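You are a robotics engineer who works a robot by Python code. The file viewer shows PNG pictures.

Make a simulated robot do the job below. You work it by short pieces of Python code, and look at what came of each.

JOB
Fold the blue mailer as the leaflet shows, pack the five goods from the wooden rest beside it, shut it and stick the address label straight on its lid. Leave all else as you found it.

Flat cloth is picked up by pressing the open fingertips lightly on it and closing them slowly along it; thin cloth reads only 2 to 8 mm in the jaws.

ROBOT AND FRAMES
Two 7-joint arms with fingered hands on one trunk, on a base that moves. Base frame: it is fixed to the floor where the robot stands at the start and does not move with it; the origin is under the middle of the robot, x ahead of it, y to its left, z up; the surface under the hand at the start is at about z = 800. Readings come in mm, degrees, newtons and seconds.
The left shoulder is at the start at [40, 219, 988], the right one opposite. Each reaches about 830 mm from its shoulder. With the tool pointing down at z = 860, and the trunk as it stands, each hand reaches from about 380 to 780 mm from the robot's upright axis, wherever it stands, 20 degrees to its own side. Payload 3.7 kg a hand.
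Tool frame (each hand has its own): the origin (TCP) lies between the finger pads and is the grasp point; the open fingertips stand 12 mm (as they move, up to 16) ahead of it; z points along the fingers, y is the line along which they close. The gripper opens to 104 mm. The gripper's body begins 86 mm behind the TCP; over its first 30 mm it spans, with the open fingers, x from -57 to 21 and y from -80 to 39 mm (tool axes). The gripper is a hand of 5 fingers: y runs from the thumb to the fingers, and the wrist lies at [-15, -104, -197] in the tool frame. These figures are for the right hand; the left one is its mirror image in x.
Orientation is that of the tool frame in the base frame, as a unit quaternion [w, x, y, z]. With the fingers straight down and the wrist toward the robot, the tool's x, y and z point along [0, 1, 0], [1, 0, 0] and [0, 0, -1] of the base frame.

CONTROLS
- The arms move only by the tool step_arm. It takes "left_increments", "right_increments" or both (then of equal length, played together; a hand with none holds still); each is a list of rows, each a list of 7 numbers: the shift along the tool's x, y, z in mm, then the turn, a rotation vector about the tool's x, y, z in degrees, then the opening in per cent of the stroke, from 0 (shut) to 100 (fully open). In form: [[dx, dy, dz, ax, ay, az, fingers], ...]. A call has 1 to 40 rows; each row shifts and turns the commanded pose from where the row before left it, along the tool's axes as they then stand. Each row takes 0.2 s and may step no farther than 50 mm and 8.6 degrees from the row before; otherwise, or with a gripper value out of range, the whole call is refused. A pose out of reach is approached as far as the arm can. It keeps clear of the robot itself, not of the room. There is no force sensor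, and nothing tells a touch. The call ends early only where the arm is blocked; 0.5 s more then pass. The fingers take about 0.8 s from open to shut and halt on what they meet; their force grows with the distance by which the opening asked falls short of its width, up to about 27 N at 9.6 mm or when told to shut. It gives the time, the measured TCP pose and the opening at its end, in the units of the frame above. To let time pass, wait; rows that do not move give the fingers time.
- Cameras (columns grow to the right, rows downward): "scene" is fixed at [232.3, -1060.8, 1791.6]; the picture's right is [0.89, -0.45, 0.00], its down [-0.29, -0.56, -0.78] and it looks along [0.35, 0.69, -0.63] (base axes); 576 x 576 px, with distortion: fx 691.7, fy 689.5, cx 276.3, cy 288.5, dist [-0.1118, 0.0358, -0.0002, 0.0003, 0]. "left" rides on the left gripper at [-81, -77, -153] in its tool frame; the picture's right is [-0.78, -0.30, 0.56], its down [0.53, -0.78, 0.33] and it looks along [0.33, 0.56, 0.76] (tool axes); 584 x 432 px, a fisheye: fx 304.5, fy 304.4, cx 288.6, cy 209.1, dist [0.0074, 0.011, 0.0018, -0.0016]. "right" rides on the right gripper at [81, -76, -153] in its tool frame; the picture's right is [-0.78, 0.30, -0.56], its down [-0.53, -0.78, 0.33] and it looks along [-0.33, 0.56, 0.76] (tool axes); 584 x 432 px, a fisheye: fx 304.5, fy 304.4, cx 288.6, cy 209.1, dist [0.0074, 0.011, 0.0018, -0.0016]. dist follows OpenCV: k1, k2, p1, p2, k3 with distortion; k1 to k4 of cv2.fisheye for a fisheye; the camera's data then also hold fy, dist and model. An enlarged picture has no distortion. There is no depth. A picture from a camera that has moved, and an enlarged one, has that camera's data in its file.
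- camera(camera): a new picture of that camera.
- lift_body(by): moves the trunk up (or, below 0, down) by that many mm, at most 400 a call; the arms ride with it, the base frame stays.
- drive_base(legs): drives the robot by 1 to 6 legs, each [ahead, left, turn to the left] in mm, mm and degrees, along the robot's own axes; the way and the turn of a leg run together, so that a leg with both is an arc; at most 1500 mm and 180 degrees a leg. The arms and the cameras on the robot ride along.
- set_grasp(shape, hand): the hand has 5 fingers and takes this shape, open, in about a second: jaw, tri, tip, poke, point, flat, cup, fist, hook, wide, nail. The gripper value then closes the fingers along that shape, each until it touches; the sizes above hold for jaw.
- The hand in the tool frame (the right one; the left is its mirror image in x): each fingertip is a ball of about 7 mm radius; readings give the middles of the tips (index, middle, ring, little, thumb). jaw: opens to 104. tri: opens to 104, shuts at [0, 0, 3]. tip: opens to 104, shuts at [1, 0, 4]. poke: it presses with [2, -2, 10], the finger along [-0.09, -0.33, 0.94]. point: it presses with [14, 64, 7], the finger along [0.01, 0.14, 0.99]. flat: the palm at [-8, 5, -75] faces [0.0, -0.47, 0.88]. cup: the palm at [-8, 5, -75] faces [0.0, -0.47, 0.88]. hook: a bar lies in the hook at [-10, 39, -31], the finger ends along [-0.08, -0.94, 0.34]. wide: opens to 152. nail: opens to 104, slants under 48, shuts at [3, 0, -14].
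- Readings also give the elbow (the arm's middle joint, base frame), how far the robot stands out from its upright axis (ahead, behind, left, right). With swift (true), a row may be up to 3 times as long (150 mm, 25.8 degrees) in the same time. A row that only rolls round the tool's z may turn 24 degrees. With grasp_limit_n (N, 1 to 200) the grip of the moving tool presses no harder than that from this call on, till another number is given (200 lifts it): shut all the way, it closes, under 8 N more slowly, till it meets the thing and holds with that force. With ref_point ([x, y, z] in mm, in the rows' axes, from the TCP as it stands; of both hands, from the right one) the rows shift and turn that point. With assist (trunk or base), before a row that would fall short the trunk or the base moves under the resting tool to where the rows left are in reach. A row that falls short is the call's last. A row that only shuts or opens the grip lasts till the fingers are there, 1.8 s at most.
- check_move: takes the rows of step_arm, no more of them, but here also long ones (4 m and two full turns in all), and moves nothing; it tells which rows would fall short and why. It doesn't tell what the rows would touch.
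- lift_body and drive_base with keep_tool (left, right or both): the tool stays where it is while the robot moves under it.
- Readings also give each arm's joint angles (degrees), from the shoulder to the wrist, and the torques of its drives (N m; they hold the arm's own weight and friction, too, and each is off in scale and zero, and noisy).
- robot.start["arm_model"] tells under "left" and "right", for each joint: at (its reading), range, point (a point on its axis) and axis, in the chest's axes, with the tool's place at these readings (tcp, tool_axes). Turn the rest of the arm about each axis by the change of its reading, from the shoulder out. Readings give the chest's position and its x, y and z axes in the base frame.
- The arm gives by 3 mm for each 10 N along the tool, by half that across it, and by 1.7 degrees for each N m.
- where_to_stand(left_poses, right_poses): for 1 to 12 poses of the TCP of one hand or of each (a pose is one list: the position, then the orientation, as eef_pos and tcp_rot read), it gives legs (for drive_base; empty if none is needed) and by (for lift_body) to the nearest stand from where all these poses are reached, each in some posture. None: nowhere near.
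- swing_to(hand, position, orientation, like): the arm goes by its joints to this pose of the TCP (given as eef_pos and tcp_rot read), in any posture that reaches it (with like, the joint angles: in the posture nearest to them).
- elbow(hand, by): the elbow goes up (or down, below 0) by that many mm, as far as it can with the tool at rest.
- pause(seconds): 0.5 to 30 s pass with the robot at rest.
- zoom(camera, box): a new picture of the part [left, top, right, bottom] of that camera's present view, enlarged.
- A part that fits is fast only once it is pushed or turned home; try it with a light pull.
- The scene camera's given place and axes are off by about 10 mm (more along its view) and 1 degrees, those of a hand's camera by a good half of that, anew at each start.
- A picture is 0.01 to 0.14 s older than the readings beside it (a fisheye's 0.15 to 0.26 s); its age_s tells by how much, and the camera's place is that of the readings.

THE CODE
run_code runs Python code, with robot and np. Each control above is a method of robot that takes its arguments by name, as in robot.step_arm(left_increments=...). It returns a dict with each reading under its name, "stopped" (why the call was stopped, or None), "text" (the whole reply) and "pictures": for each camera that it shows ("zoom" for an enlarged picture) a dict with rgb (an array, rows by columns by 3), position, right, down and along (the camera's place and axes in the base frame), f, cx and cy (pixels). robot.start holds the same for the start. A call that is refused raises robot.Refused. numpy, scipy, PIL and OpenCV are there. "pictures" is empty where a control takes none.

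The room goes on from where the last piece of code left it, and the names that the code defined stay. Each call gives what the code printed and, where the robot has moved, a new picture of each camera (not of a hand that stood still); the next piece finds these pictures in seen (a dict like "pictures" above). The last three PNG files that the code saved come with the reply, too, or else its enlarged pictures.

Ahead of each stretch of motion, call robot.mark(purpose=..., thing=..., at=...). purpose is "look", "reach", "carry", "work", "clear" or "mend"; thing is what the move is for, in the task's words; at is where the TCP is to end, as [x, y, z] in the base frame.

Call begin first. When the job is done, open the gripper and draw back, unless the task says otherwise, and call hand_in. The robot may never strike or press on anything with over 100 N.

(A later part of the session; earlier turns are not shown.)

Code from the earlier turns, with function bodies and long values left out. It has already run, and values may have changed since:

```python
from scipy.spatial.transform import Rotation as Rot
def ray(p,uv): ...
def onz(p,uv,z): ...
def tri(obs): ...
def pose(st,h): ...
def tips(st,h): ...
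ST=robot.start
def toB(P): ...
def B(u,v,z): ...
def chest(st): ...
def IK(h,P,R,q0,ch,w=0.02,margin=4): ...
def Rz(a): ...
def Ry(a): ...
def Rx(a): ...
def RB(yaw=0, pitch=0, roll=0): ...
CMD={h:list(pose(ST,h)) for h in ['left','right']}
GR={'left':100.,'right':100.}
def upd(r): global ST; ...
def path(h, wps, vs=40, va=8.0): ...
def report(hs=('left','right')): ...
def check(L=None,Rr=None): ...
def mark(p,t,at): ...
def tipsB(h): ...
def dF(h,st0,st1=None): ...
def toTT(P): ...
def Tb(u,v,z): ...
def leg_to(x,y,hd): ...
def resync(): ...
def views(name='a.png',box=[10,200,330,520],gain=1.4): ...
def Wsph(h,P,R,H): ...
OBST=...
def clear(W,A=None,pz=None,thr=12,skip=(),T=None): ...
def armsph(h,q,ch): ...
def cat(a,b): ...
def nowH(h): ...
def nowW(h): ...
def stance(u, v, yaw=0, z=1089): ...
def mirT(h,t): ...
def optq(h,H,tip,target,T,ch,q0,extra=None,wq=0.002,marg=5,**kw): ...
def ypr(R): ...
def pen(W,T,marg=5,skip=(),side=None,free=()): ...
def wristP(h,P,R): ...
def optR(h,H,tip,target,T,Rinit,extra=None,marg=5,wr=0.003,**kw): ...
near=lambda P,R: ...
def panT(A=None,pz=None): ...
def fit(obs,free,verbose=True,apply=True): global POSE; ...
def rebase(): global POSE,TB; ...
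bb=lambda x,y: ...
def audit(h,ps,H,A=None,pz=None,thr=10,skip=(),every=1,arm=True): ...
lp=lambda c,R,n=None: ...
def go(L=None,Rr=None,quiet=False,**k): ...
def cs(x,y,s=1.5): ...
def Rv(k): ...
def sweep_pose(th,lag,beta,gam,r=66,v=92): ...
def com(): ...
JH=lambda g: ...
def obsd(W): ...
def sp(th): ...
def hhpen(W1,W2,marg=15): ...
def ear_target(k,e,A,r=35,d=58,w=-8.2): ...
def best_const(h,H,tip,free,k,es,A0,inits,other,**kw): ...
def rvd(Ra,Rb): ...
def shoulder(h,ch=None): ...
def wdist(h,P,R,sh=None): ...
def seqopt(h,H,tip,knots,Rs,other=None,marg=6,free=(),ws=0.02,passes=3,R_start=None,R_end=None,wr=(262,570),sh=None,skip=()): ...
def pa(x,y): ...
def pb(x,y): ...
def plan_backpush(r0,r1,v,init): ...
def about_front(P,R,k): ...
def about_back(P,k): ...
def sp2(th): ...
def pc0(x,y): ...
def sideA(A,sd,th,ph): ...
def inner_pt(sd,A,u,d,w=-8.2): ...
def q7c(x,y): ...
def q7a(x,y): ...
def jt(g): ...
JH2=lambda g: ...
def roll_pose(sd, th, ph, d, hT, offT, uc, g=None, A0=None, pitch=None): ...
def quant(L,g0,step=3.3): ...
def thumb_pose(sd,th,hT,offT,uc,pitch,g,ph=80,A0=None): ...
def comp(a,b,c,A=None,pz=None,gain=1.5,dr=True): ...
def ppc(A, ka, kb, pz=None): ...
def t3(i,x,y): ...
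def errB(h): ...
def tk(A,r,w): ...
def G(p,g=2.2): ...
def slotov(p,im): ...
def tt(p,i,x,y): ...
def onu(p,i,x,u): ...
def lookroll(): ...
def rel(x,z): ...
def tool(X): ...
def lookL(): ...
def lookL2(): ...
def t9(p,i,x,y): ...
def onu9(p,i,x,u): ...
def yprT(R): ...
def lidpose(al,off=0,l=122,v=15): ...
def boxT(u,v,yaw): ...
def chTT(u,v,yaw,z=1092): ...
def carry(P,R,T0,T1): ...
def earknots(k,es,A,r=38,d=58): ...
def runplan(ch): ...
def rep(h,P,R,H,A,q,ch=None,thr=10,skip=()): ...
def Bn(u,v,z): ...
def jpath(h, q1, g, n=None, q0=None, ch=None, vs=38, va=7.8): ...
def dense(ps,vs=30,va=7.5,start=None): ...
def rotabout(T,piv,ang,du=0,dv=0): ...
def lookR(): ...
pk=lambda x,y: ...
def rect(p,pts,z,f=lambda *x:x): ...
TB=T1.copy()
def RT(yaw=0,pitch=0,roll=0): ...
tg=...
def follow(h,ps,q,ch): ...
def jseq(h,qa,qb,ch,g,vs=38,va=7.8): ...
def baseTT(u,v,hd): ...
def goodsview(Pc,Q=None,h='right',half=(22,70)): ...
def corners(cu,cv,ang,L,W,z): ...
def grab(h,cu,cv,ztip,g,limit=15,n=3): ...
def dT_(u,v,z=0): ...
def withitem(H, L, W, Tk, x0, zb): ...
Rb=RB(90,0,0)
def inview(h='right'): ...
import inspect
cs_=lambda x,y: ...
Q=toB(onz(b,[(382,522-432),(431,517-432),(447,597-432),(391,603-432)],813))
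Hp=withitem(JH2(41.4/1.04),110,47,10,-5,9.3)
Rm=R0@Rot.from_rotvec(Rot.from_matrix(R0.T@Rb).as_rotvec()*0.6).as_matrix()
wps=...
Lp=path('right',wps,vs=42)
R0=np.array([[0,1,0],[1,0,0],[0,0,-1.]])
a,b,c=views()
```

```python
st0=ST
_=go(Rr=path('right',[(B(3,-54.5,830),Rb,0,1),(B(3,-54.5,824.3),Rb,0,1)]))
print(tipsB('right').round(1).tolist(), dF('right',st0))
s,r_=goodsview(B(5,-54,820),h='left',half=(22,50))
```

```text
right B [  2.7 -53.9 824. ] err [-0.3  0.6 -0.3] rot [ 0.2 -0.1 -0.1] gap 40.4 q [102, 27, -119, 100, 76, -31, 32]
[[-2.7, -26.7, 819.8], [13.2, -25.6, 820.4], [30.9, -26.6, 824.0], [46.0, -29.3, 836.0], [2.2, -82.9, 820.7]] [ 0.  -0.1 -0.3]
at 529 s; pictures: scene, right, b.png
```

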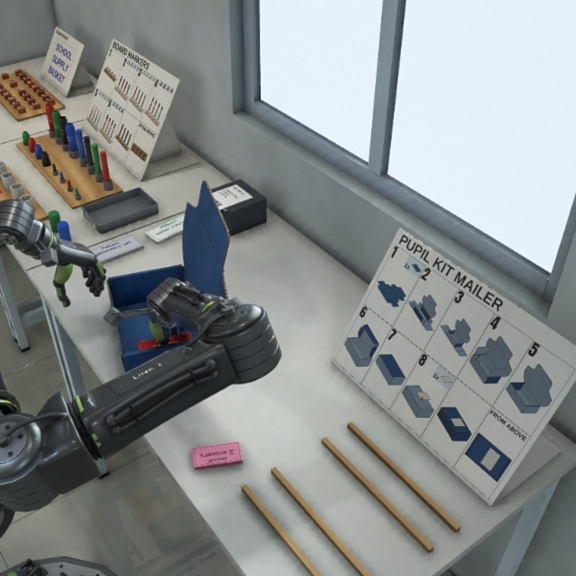

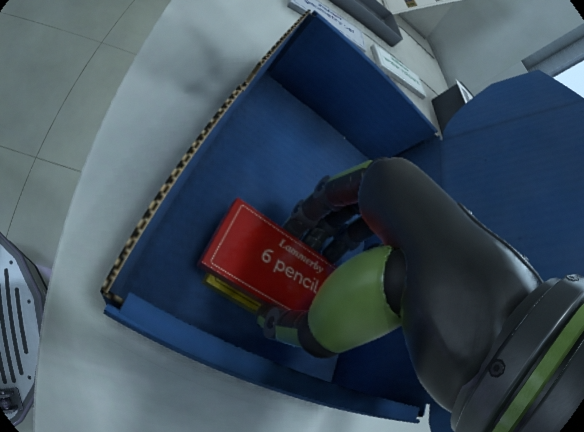

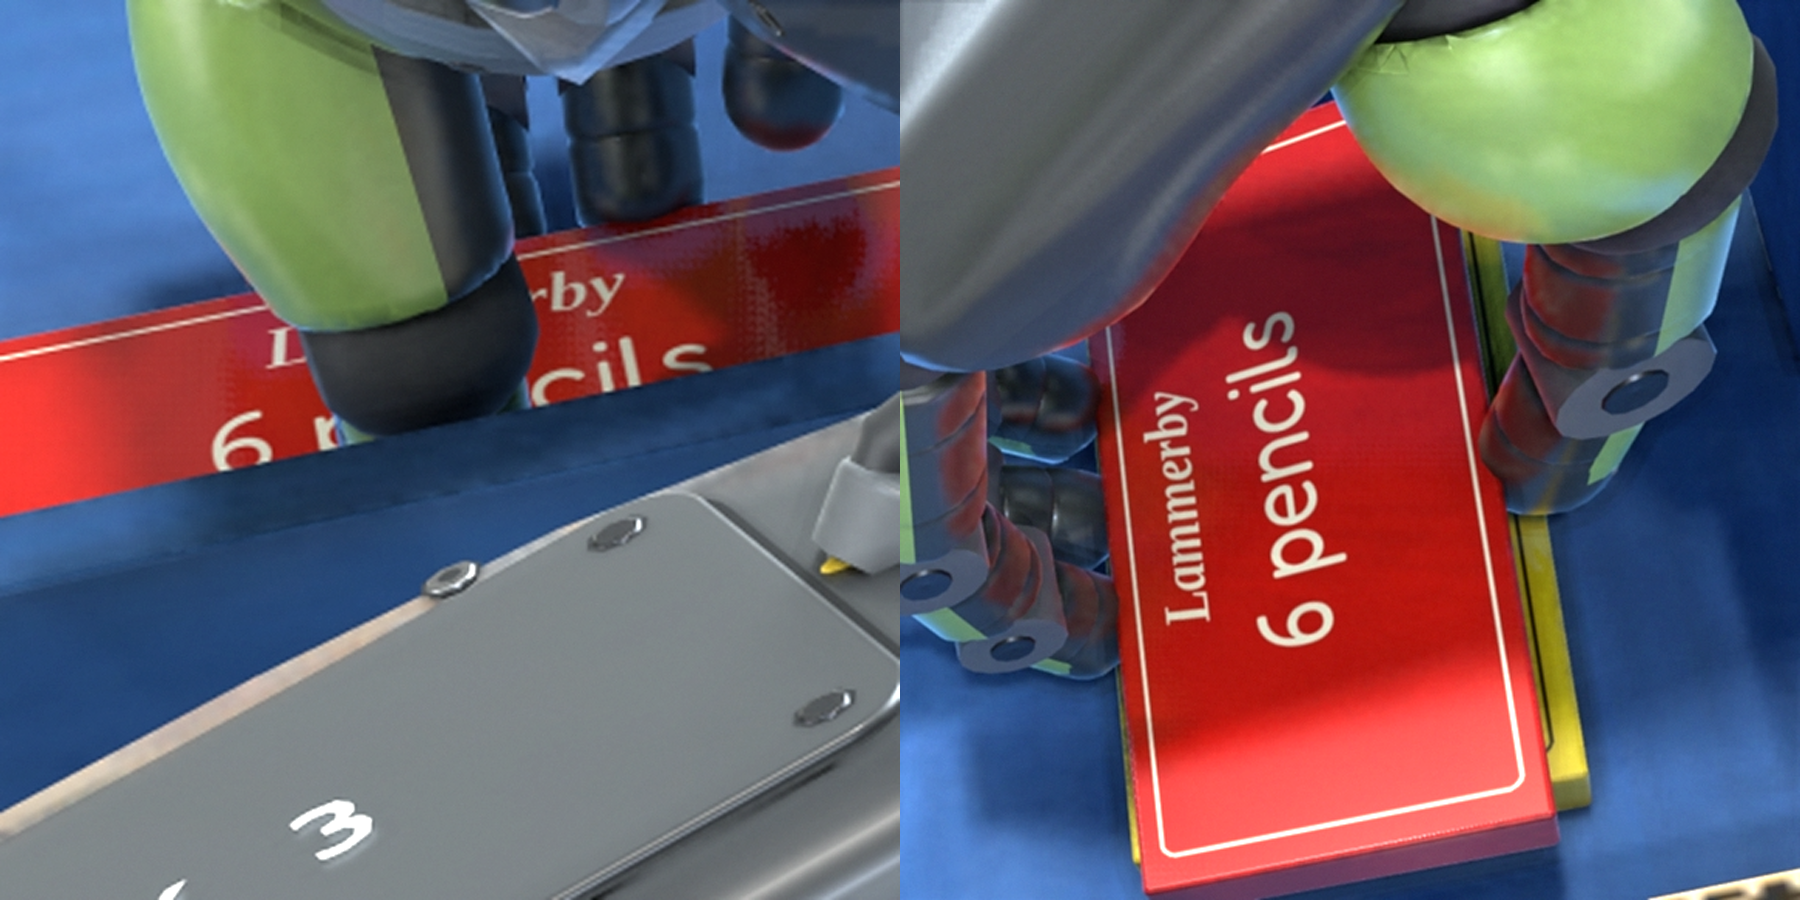

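```python
print(tg['erasers'])
Pe_,Re_=tg['erasers'][0],RT(64.6)
print(toTT(Pe_) if len(np.shape(Pe_)) else Pe_)
```

```text
(array([ 470.9, -344.2,  815.5]), array([[-1. ,  0.3,  0. ],
       [ 0.3,  1. ,  0. ],
       [ 0. ,  0. , -1. ]]))
[-116.  -313.   815.5]
at 529 s; pictures: none, as the robot has not moved
```

```python
Pd=B(3,-54.5,822.8)
Lrel=path('right',[(Pd,Rb,0,1),(Pd,Rb,62,1)])
def slerp(Ra,Rb_,t): return Ra@Rot.from_rotvec(Rot.from_matrix(Ra.T@Rb_).as_rotvec()*t).as_matrix()
sv=(CMD['right'],GR['right']); CMD['right']=[Pd,Rb]; GR['right']=62.
Lout=path('right',[(B(3,-54.5,865),Rb,62,1),(B(0,-62,905),Rb,62,1),(B(-24,-125,918),Rb,62),(Tb(-110,-235,903),slerp(Rb,Re_,.6),62),(Tb(-116,-300,866),Re_,58),(Tb(-116,-313,842),Re_,58)],vs=45)
CMD['right'],GR['right']=sv
audit('right',Lout,JH2,thr=12)
```

```text
0 ik 0 [106, 28, -116, 101, 83, -35, 27] []
1 ik 0 [110, 30, -114, 103, 89, -39, 25] []
2 ik 0 [112, 35, -115, 111, 86, -39, 29] []
3 ik 0 [115, 40, -115, 119, 83, -40, 32] []
4 ik 0 [116, 47, -117, 123, 83, -41, 30] []
5 ik 0 [117, 54, -119, 127, 83, -42, 27] []
6 ik 0 [118, 62, -120, 130, 84, -43, 22] []
7 ik 0 [120, 71, -122, 132, 86, -45, 15] []
8 ik 0 [119, 78, -124, 134, 84, -46, 10] []
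9 ik 0 [118, 86, -125, 134, 83, -46, 4] []
10 ik 0 [115, 88, -128, 133, 81, -43, 1] []
at 529 s; pictures: none, as the robot has not moved
```

```python
_=go(Rr=Lrel,quiet=True)
mark('reach','erasers',Tb(-116,-313,812))
_=go(Rr=Lout)
print(toTT(tips(ST,'right')).round(1).tolist())
Qe=corners(-112.3,-315.3,-25.4,85,41,810.5)
s,r_=goodsview(Tb(-112.3,-315.3,812),Qe)
a,b,c=views()
```

```text
right B [  38.  -340.9  837.4] err [-2.2 -1.4 -4.6] rot [ 0.2 -0.1 -0.1] gap 61.3 q [114, 88, -127, 134, 80, -43, 1]
[[-108.7, -278.3, 833.5], [-92.9, -284.9, 834.5], [-75.9, -291.7, 837.2], [-64.4, -298.3, 848.5], [-134.8, -347.8, 834.5]]
at 533 s; pictures: scene, right, b.png, a.png
```

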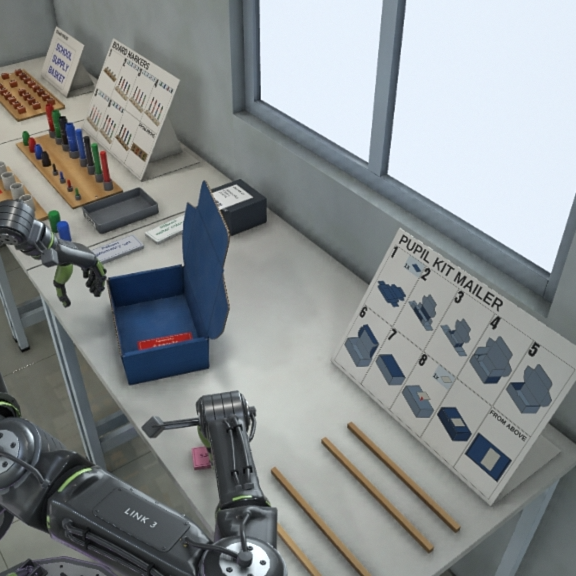

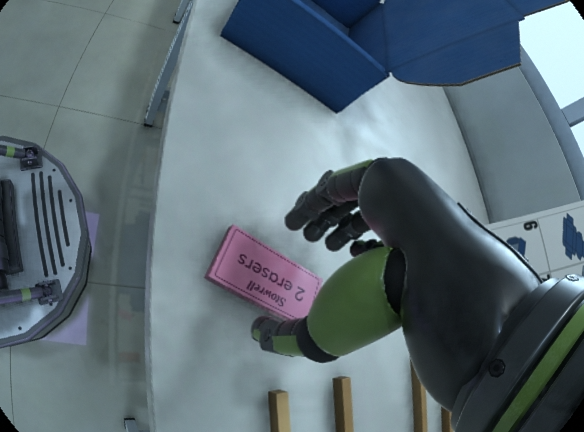

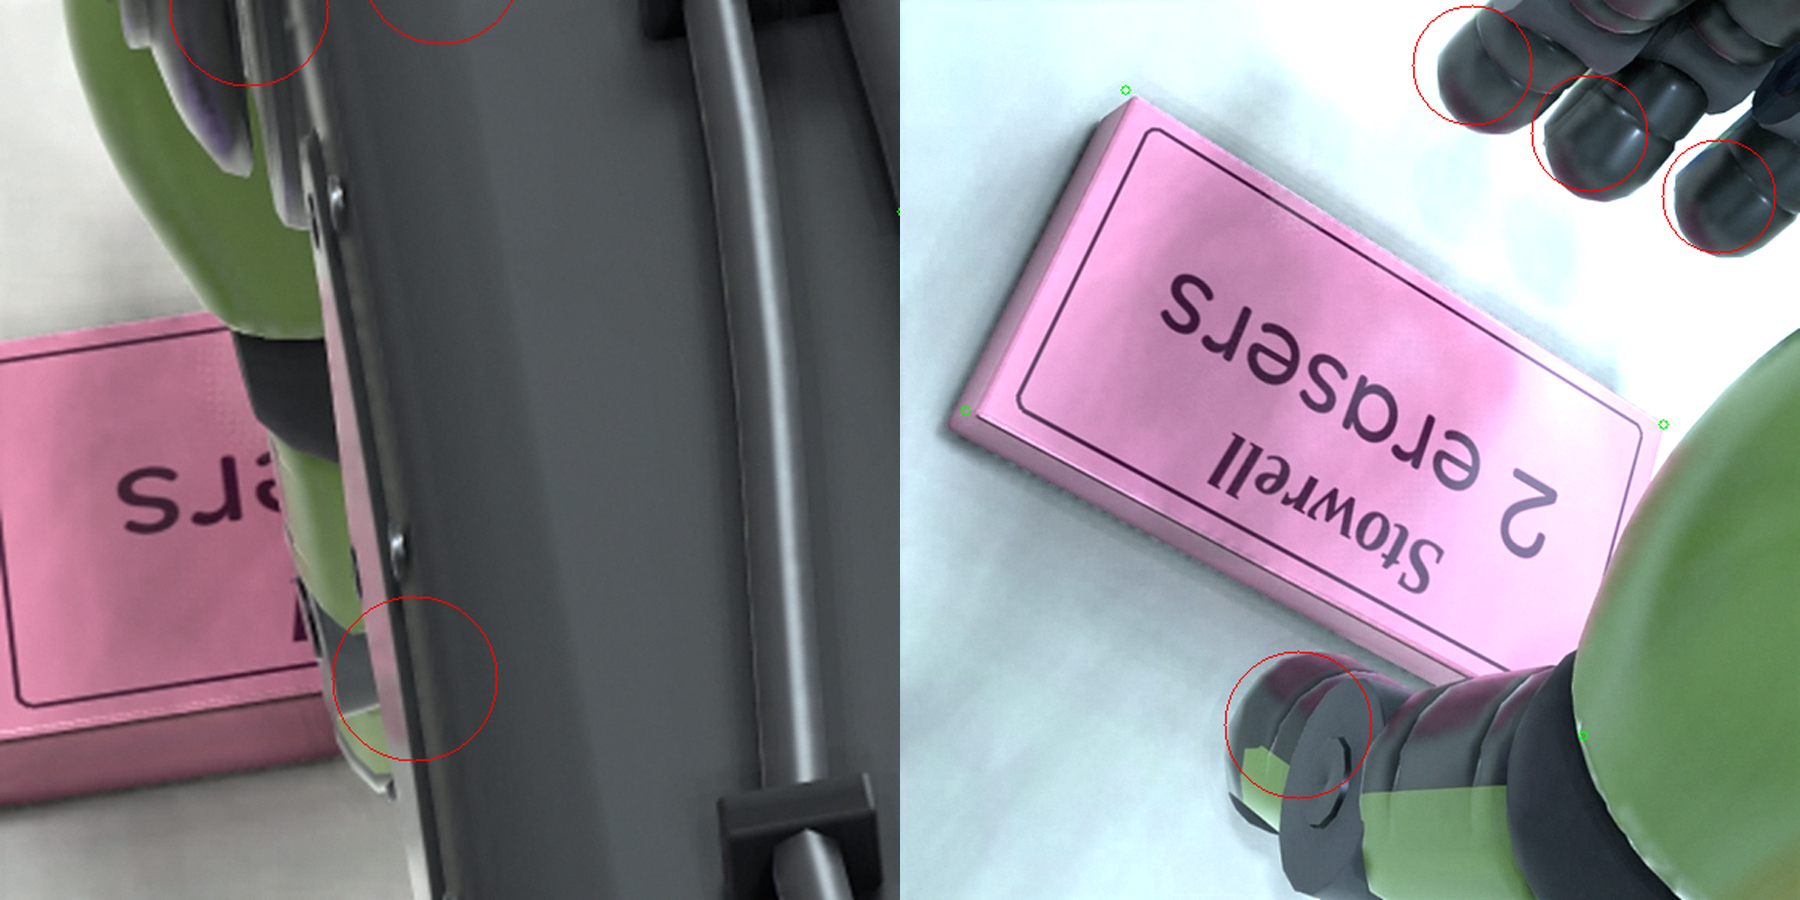

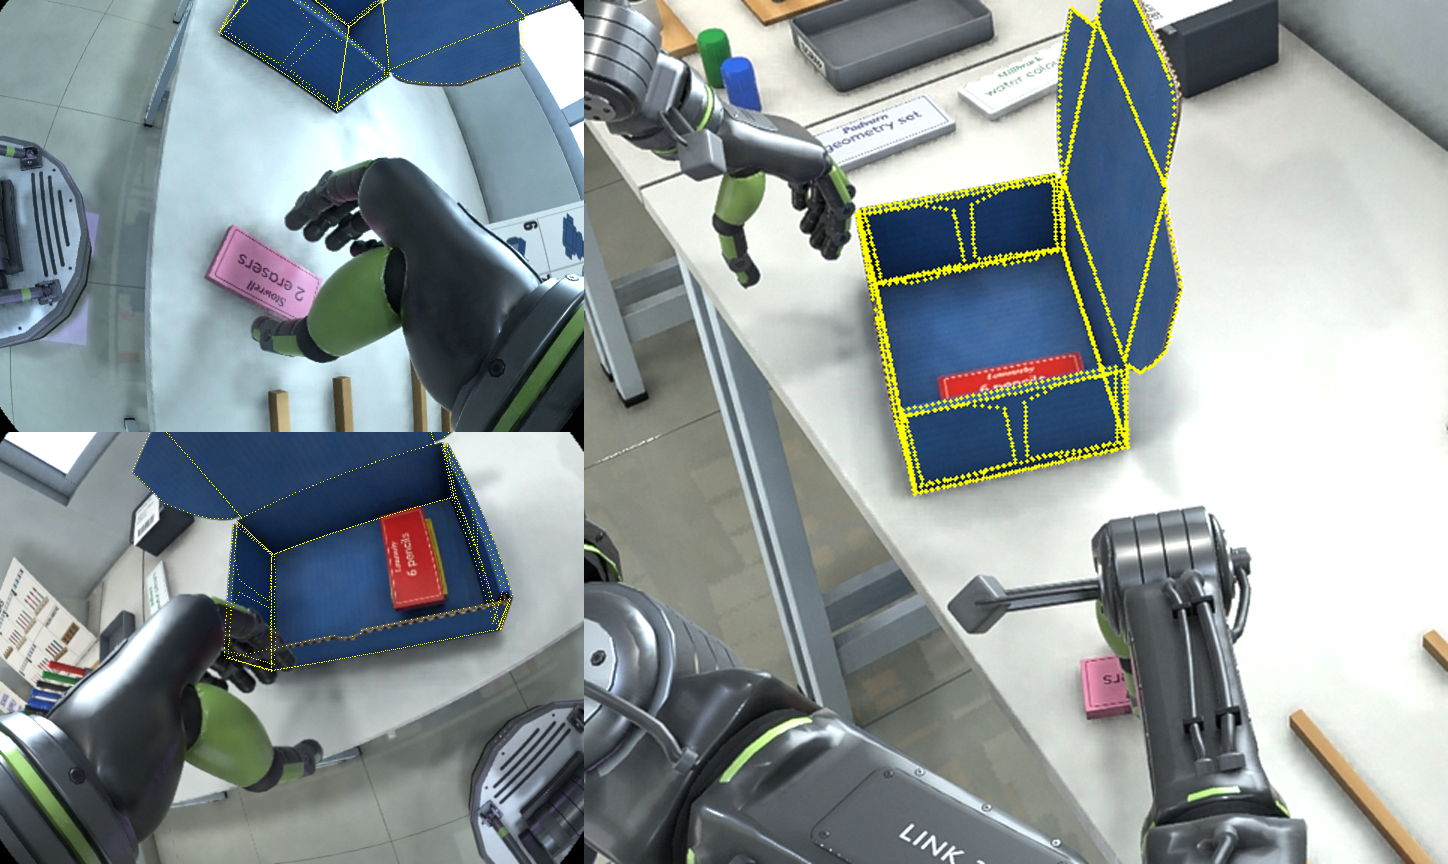

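```python
print(chest(ST)[0])
st0=ST
Pn,Rn=grab('right',-116,-313.6,808.6,58)
report(['right']); print(dF('right',st0))
```

```text
[  40.6 -285.4 1092. ]
tips [[-105.9052294129346, -277.25163655282705, 810.8709780066263], [-90.12445793713731, -283.881929472142, 811.8018203309458], [-73.09278936940102, -290.6693241102547, 814.5355979051645], [-61.63310046554277, -297.2617981208756, 825.8557046469792], [-132.03322105924863, -346.77430130417014, 812.0142795427524]]
right B [  40.3 -339.   814.8] err [-2.3 -0.3 -1.6] rot [ 0.1 -0.1 -0.1] gap 61.3 q [110, 86, -129, 132, 76, -38, 3]
[ 0.6  2.1 -2.9]
at 535 s; pictures: scene, right
```

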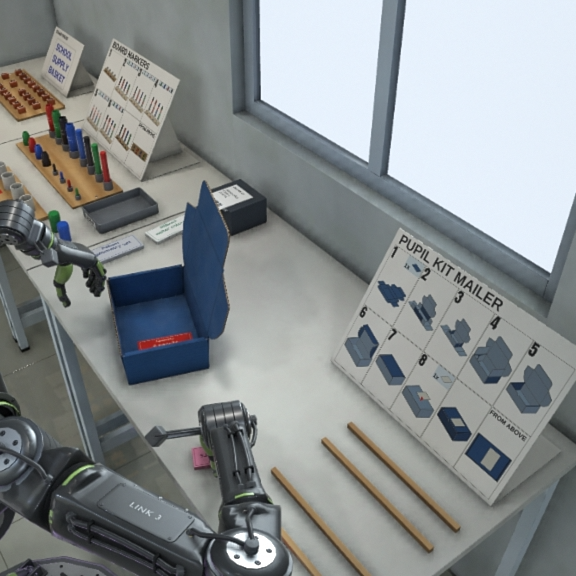

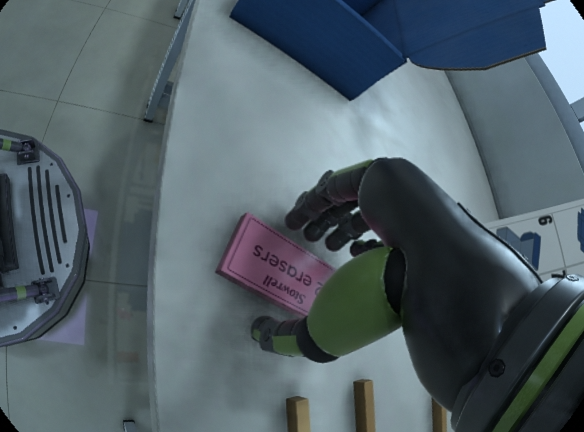

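```python
st0=ST
Pn=Pn+[0,0,-3.9]
_=go(Rr=path('right',[(Pn,Rn,58,1),(Pn,Rn,0,1)]),grasp_limit_n=15)
zt=tips(ST,'right')[[0,1,4],2]; print(zt, dF('right',st0))
mark('carry','erasers',B(3,-54,835))
_=go(Rr=path('right',[(Pn+[0,0,10],Rn,0,1),(Tb(-116,-305,852),Rn,0,1)]))
s,r_=goodsview(pose(ST,'right')[0])
```

```text
right B [  40.6 -338.2  812.1] err [-2.   0.4 -0.4] rot [ 0.2 -0.1 -0.1] gap 43.5 q [109, 86, -129, 132, 75, -37, 3]
[808.6 808.4 808.9] [-0.5 -3.3  0.5]
right B [  36.5 -331.7  851.2] err [-1.1  0.2 -0.8] rot [ 0.1 -0.1 -0.1] gap 33.6 q [113, 86, -124, 134, 81, -44, 4]
at 537 s; pictures: scene, right, b.png
```

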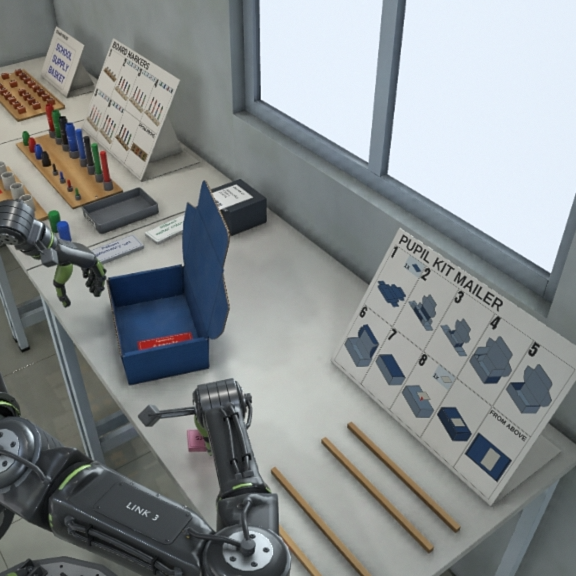

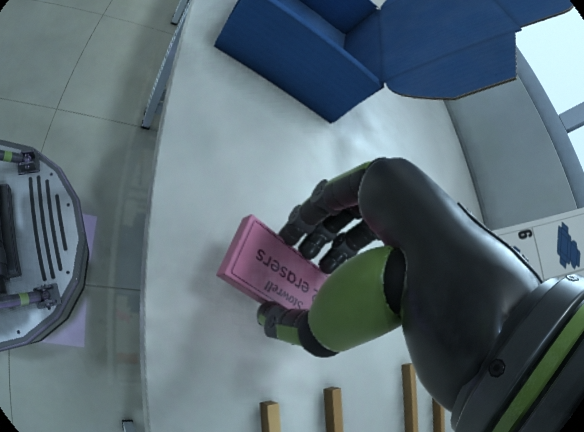

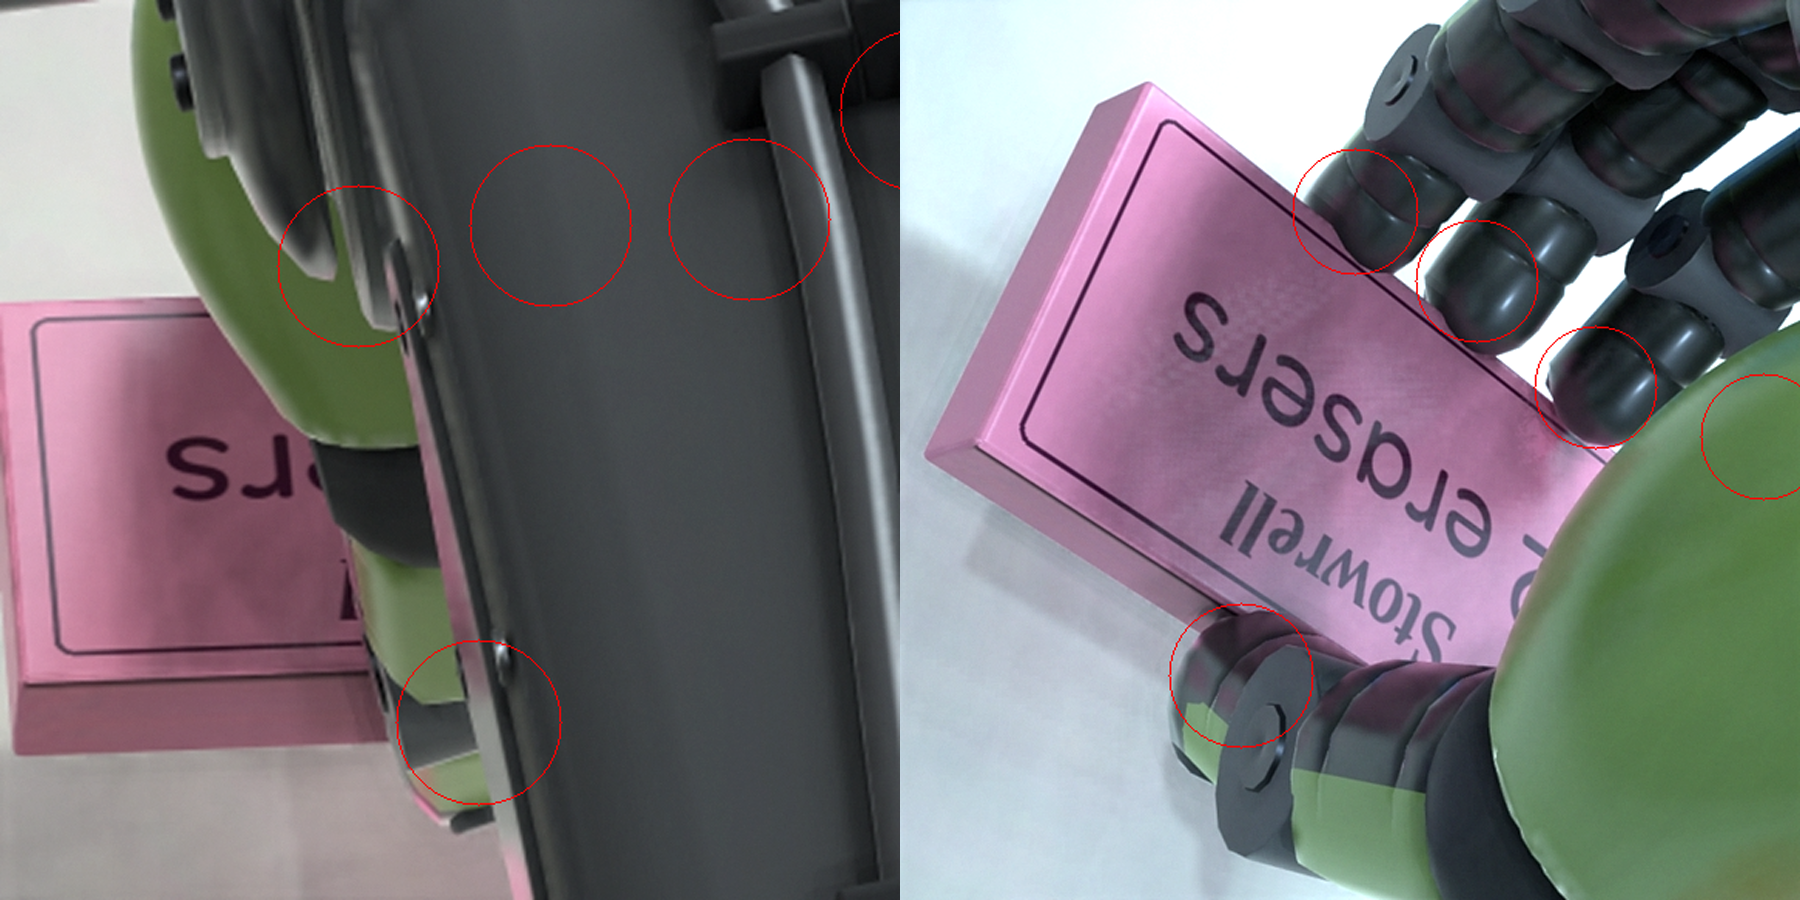

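```python
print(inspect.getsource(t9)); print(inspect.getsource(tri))
P_,R_=pose(ST,'right')
for sa,ra in [((-2,302),(1147,84)),((22,684),(975,447)),((16,754),(926,457))]:
    X=tri([s,r_],[t9(s,0,*sa),t9(r_,1,*ra)]) 
    print(X)
```

```text
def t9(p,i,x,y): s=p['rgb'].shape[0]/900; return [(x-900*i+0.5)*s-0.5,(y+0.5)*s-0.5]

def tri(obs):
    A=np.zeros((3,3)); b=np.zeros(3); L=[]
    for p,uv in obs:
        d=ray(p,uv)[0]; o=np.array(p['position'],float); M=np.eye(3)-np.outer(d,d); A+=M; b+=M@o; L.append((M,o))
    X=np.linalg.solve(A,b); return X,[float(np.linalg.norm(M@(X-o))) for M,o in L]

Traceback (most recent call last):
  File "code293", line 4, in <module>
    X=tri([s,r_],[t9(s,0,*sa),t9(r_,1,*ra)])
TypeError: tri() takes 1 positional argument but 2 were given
at 537 s; pictures: none, as the robot has not moved
```

```python
for sa,ra in [((-2,302),(1147,84)),((22,684),(975,447)),((16,754),(926,457))]:
    X,e=tri([(s,t9(s,0,*sa)),(r_,t9(r_,1,*ra))]) 
    print((X-P_)@R_, np.round(e,1), toTT(X))
print(np.round(ST['right_fingertips'],1).tolist())
```

```text
[36.8 17.1 -5.4] [0.2 0.2] [-142.9 -273.2  856.6]
[ 37.8 -23.8  -6.6] [0.4 0.4] [-161.3 -309.7  857.7]
[ 38.9 -23.8   2.4] [0.5 0.5] [-162.3 -309.2  848.7]
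[[5.9, 23.9, 4.7], [-11.0, 24.3, 3.4], [-27.9, 18.9, -0.3], [-43.3, 18.5, -12.0], [0.9, -27.4, 3.0]]
at 537 s; pictures: none, as the robot has not moved
```

```python
def pn(p,i,a_,b_):
    d1=ray(p,t9(p,i,*a_))[0]; d2=ray(p,t9(p,i,*b_))[0]; n=np.cross(d1,d2); return n/np.linalg.norm(n)
N=[pn(s,0,(-2,302),(205,297)),pn(s,0,(22,684),(365,672)),pn(s,0,(16,754),(385,742)),pn(r_,1,(1147,84),(1614,456)),pn(r_,1,(975,447),(1235,612)),pn(r_,1,(926,457),(1205,622))]
u_,s_,vt=np.linalg.svd(np.array(N)); d=vt[-1]@R_; d*=-np.sign(d[0]); print(d.round(3).tolist(), s_.round(3).tolist(), np.degrees(np.arcsin(d[2])))
```

```text
[-0.979, 0.02, 0.204] [2.419, 0.383, 0.013] 11.774488541830953
at 537 s; pictures: none, as the robot has not moved
```

```python
Rb2=TB[:3,:3]@Ry(-11)@TB[:3,:3].T@Rb
print((Rb2@d)@TB[:3,:3])
uc=np.array([-3.6,-2.5,12.2])
Pd=B(8,-54,824)-Rb2@uc; print(toB(Pd))
He=withitem(JH2(33),85,41,10,-4,18)
Le=path('right',[(Tb(-110,-262,895),slerp(Rn,Rb2,.3),0),(Tb(-108,-200,918),slerp(Rn,Rb2,.6),0),(B(-24,-120,922),Rb2,0),(Pd+[0,0,76],Rb2,0),(Pd+[0,0,16],Rb2,0)],vs=38)
audit('right',Le,He,thr=14,skip=('erasers',))
```

```text
[ 1.  0. -0.]
[  2.1 -51.5 835.3]
0 ik 0 [115, 82, -122, 135, 81, -46, 9] []
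1 ik 0 [117, 77, -119, 135, 81, -48, 13] []
2 ik 0 [117, 69, -118, 134, 78, -48, 21] []
3 ik 0 [117, 62, -115, 133, 76, -48, 27] []
4 ik 0 [116, 55, -114, 131, 73, -49, 32] []
5 ik 0 [115, 49, -113, 129, 71, -49, 36] []
6 ik 0 [114, 42, -112, 126, 70, -50, 39] []
7 ik 0 [113, 36, -111, 122, 69, -50, 42] []
8 ik 0 [111, 32, -110, 114, 70, -49, 38] []
9 ik 0 [109, 27, -110, 106, 73, -47, 34] []
10 ik 0 [105, 26, -112, 106, 67, -45, 37] []
11 ik 0 [102, 26, -113, 105, 62, -44, 40] []
at 537 s; pictures: none, as the robot has not moved
```

```python
mark('carry','erasers',Pd)
_=go(Rr=Le)
print(tipsB('right').round(1).tolist())
s,r_=goodsview(B(5,-54,835),h='left',half=(22,50))
```

```text
right B [  0.9 -51.1 852.1] err [-1.2  0.4  0.8] rot [ 0.3 -0.   0. ] gap 33.6 q [100, 27, -111, 106, 61, -46, 39]
[[-5.3, -29.0, 847.3], [11.9, -28.0, 850.7], [28.1, -35.6, 857.8], [41.1, -32.7, 872.3], [0.6, -78.5, 848.8]]
at 541 s; pictures: scene, right, b.png
```

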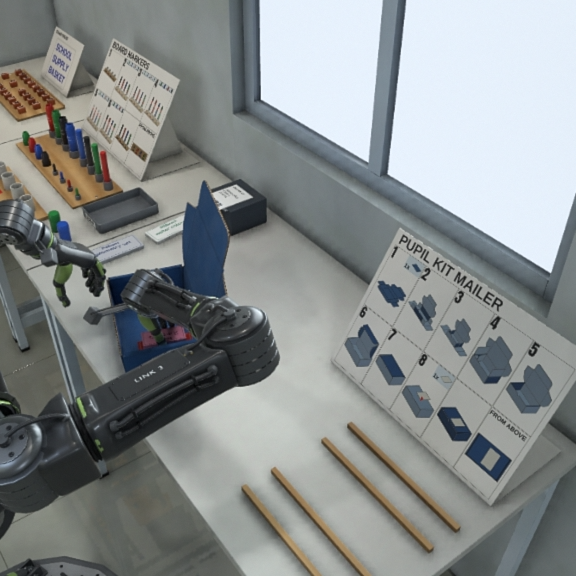

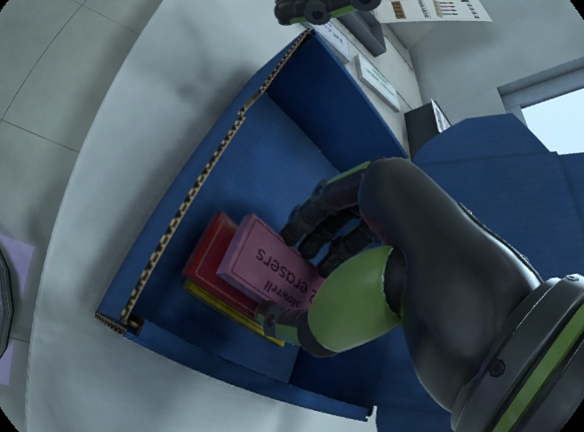

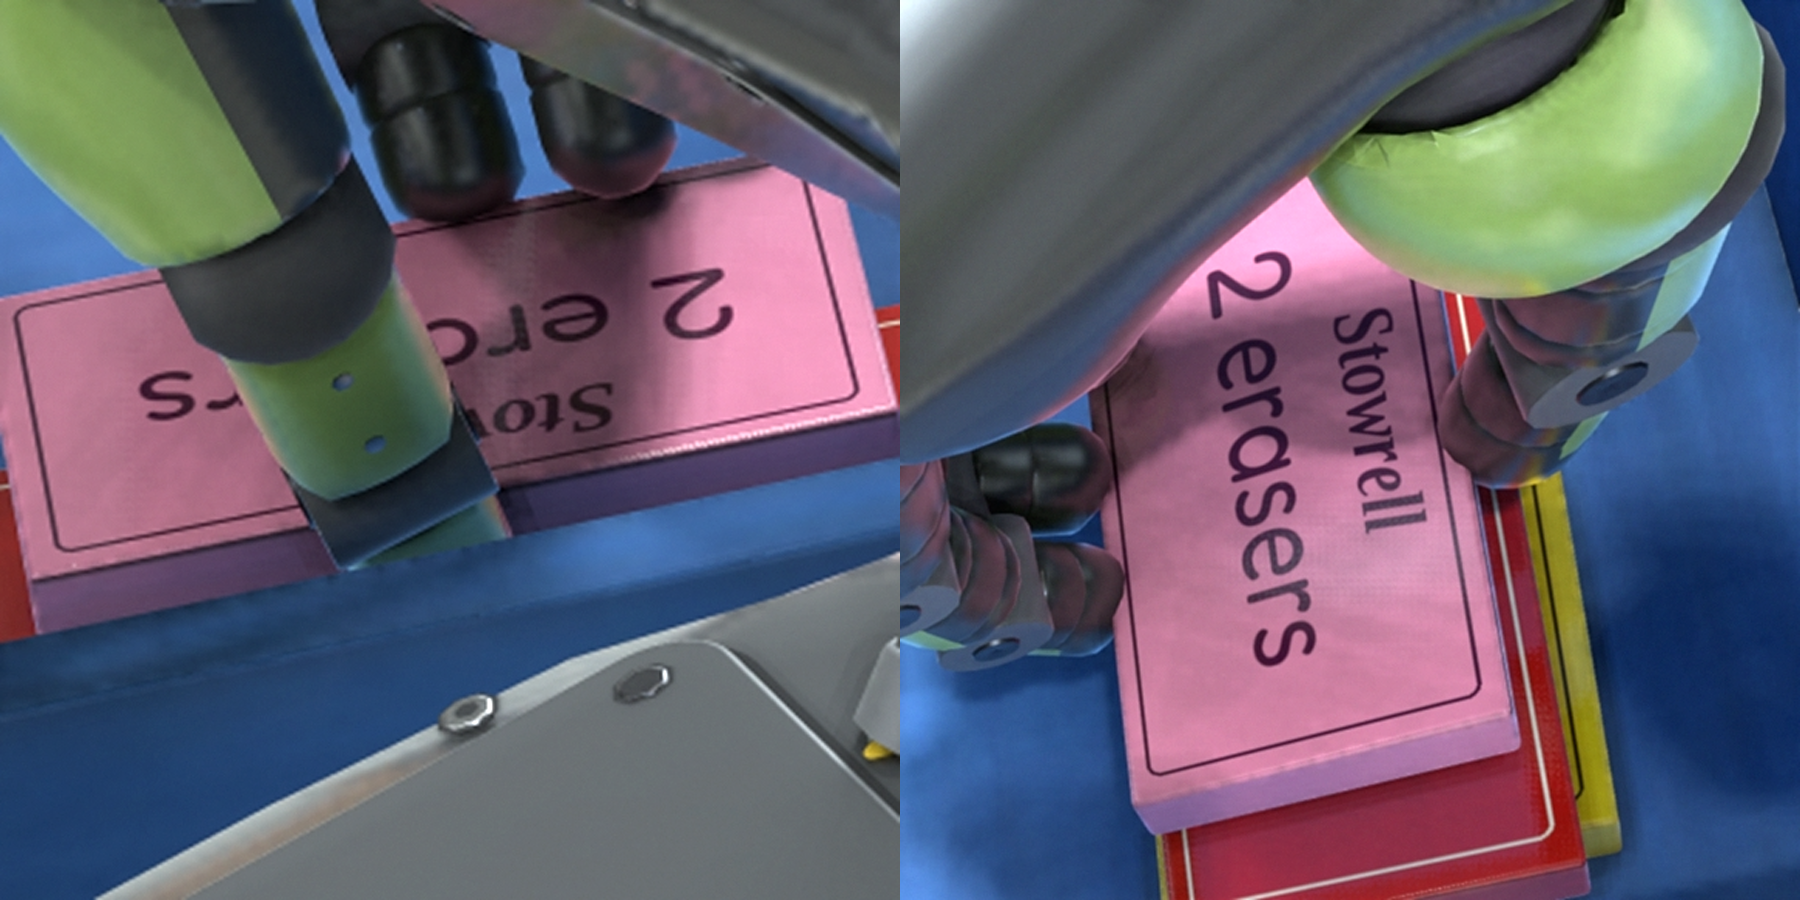

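```python
st0=ST
_=go(Rr=path('right',[(Pd+[0,0,4],Rb2,0,1),(Pd+[0,0,-1.2],Rb2,0,1)]))
print(tipsB('right').round(1).tolist(), dF('right',st0))
s,r_=goodsview(B(5,-54,825),h='left',half=(22,50))
# ride-along audit for the drive
def rideaudit(tgt,Ws,n=10,thr=25):
    x0,y0,h0=ST['robot x, y, heading']; lg=leg_to(*tgt)
    for k in range(n+1):
        f=k/n; t=np.radians(lg[2])*f
        V=np.eye(2)*f if abs(t)<1e-6 else np.array([[np.sin(t),-(1-np.cos(t))],[1-np.cos(t),np.sin(t)]])/np.radians(lg[2])
        dxy=Rz(h0)[:2,:2]@V@np.array(lg[:2]); Rk=Rz(np.degrees(t)); o=np.array([x0,y0,0]); o2=o+np.r_[dxy,0]
        print(k,toTT(o2)[:2].round(),[clear(((W[0]-o)@Rk.T+o2,W[1],W[2]),thr=thr) for W in Ws])
for k_ in ('erasers',): OBST.pop(k_,None)
tgt=baseTT(-525,150,-22)
Rid=RB(60,0,0); Pid=B(-59,-209,930)
WL_=cat(nowW('left'),armsph('left',np.array(ST['left_joint angles']),chest(ST)))
qid,e=IK('right',Pid,Rid,np.array(ST['right_joint angles']),chest(ST)); print(qid,e)
WR_=cat(Wsph('right',Pid,Rid,JH2(55)),armsph('right',qid,chest(ST)))
rideaudit(tgt,[WL_,WR_])
```

```text
right B [  0.3 -51.1 834.8] err [-1.9  0.4  0.7] rot [ 0.3 -0.   0. ] gap 33.7 q [98, 27, -111, 105, 58, -45, 41]
[[-5.9, -29.0, 830.0], [11.3, -28.0, 833.4], [27.5, -35.6, 840.5], [40.5, -32.7, 855.0], [-0.0, -78.5, 831.5]] [ 0.2  0.8 -4.2]
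[ 114.9   45.8 -106.1  140.    67.8  -68.3   78.9] 9.537867545384165
0 [-532. -185.] [[], []]
1 [-542. -152.] [[], []]
2 [-550. -119.] [[], []]
3 [-556.  -85.] [[], []]
4 [-559.  -51.] [[], []]
5 [-559.  -17.] [[], []]
6 [-557.   17.] [[], []]
7 [-553.   51.] [[], []]
8 [-546.   85.] [[], []]
9 [-537.  118.] [[], []]
10 [-525.  150.] [[], []]
at 541 s; pictures: scene, right, b.png
```

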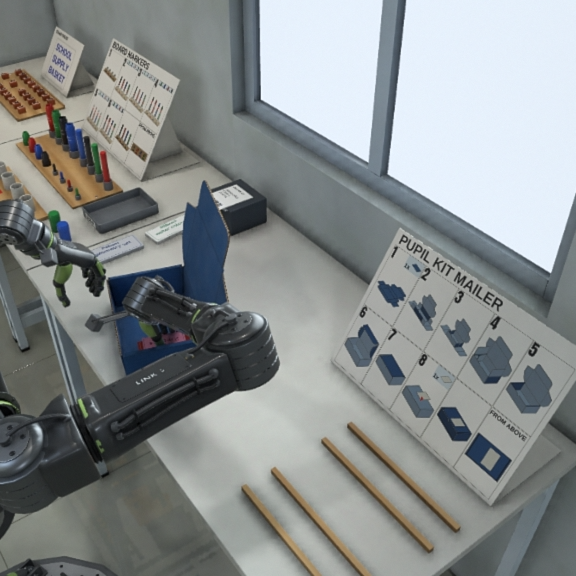

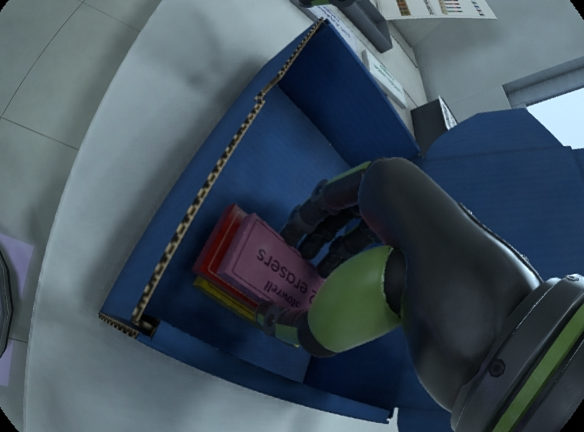

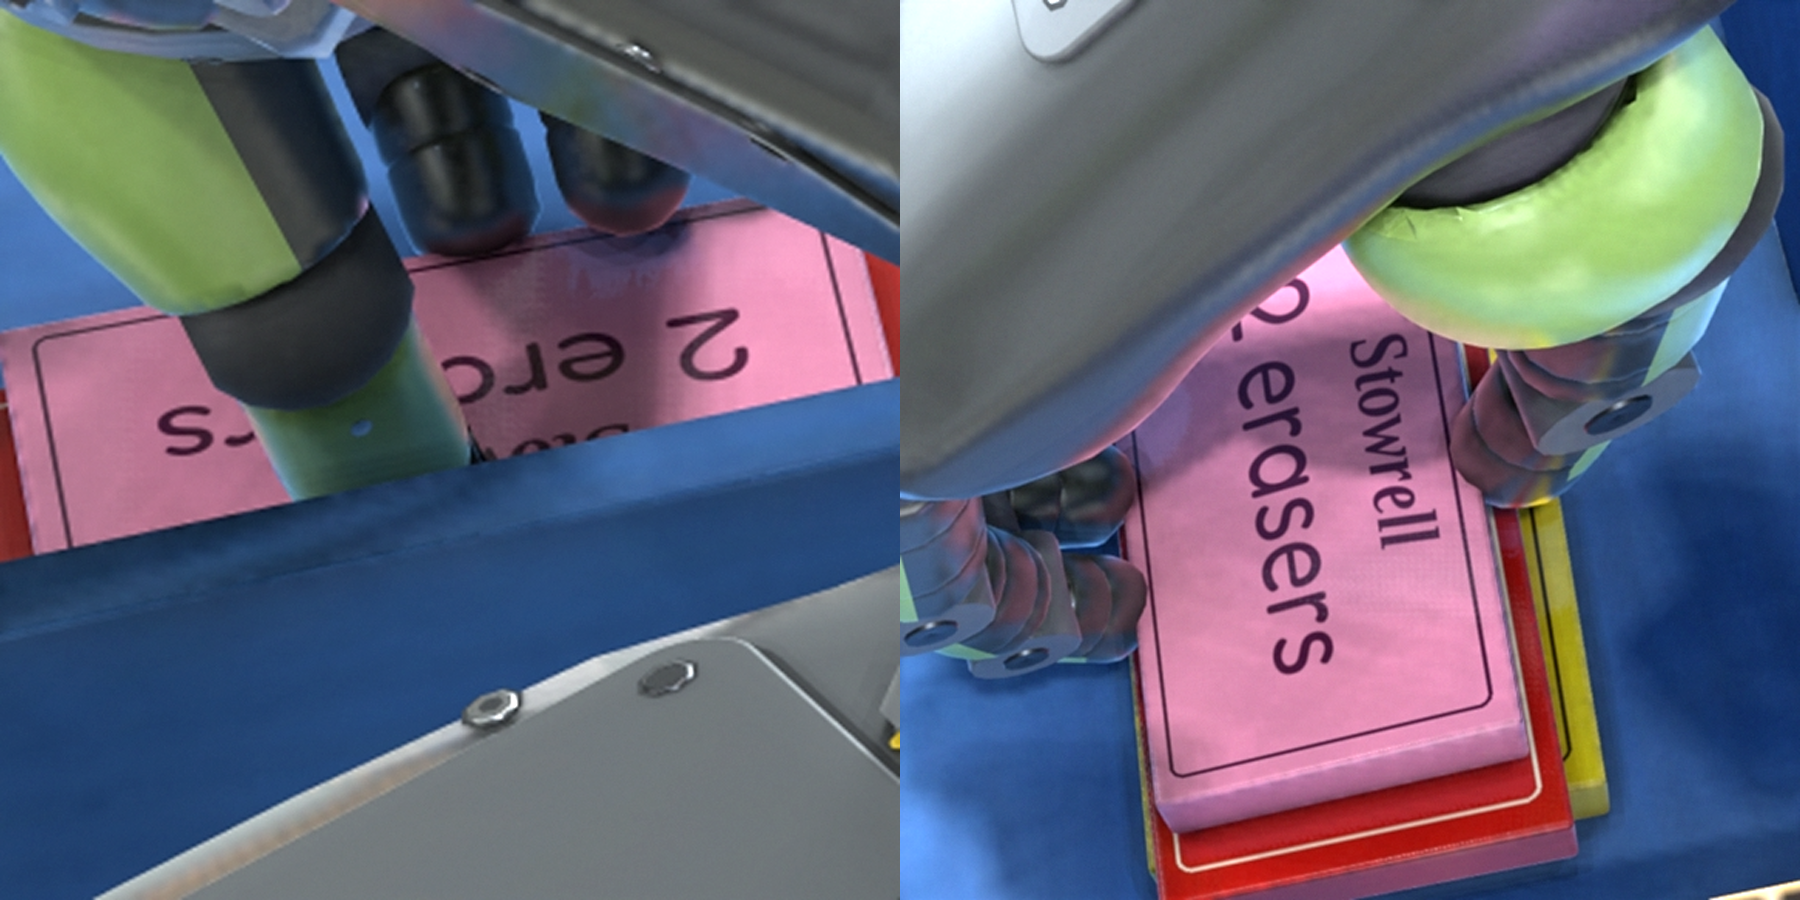

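```python
Pc_=CMD['right'][0]
Rid=Rb2; Pid=B(-28,-135,928)
Lw=path('right',[(Pc_,Rb2,55,1)])
sv=(CMD['right'],GR['right']); GR['right']=55.
Lw2=path('right',[(Pc_+[0,0,35],Rb2,55,1),(B(-4,-62,905),Rb2,55,1),(B(-12,-90,922),Rb2,55,1),(Pid,Rid,55)],vs=48)
CMD['right'],GR['right']=sv
audit('right',Lw2,JH2,thr=14)
qid,e=IK('right',Pid,Rid,np.array(ST['right_joint angles']),chest(ST)); print(qid,e)
WR_=cat(Wsph('right',Pid,Rid,JH2(55)),armsph('right',qid,chest(ST)))
rideaudit(tgt,[WL_,WR_],thr=35)
print(ypr(CMD['left'][1]))
```

```text
0 ik 0 [102, 27, -109, 106, 65, -47, 37] []
1 ik 0 [106, 29, -108, 109, 69, -49, 36] []
2 ik 0 [109, 33, -107, 115, 70, -51, 37] []
3 ik 0 [110, 37, -107, 121, 70, -53, 39] []
4 ik 0 [111, 40, -107, 126, 69, -54, 41] []
[ 111.3   39.9 -106.8  125.7   68.9  -53.9   40.7] 0.003150044479187108
0 [-532. -185.] [[('front', 'indexT', 34.5)], [('sR', 'indexT', 34.5), ('iR', 'indexT', 34.5)]]
1 [-542. -152.] [[('front', 'indexT', 31.1)], [('sR', 'indexT', 34.7), ('iR', 'indexT', 34.7)]]
2 [-550. -119.] [[('front', 'indexT', 28.5)], []]
3 [-556.  -85.] [[('front', 'middleT', 27.3)], []]
4 [-559.  -51.] [[('front', 'middleT', 27.0)], []]
5 [-559.  -17.] [[('front', 'middleT', 29.2)], []]
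6 [-557.   17.] [[('front', 'middleT', 33.6)], []]
7 [-553.   51.] [[], []]
8 [-546.   85.] [[], []]
9 [-537.  118.] [[('front', 'thumbT', 34.2)], []]
10 [-525.  150.] [[('front', 'thumbT', 33.4)], []]
[23, -5, 0]
at 541 s; pictures: none, as the robot has not moved
```

```python
mark('clear','erasers',Pid)
_=go(Rr=Lw+Lw2)
a,b,c=views('c.png')
lg=leg_to(*tgt); print(lg)
mark('reach','geometry set',Tb(5.5,345,815))
r=upd(robot.drive_base(legs=[lg])); print(r['stopped'], r['robot x, y, heading'], tgt); resync(); report()
a,b,c=views()
```

```text
right B [ -27.2 -136.5  925.1] err [ 0.8 -1.5 -2.9] rot [ 0.2 -0.   0.1] gap 57.5 q [112, 40, -108, 126, 68, -53, 42]
[0.6978278604778413, 342.73672743087747, -41.85]
None [-5.9, 40.7, -13.4] (-7.184477284695731, 47.059608042026106, -12.75)
left B [-47.5  68.6 921.4] err [0. 0. 0.] rot [0. 0. 0.] gap 46.8 q [67, 44, -55, 124, 59, -96, 52]
right B [ -75.8 -126.9  926.5] err [0. 0. 0.] rot [0. 0. 0.] gap 57.5 q [112, 40, -108, 126, 68, -53, 41]
at 546 s; pictures: scene, right, left, c.png, a.png
```

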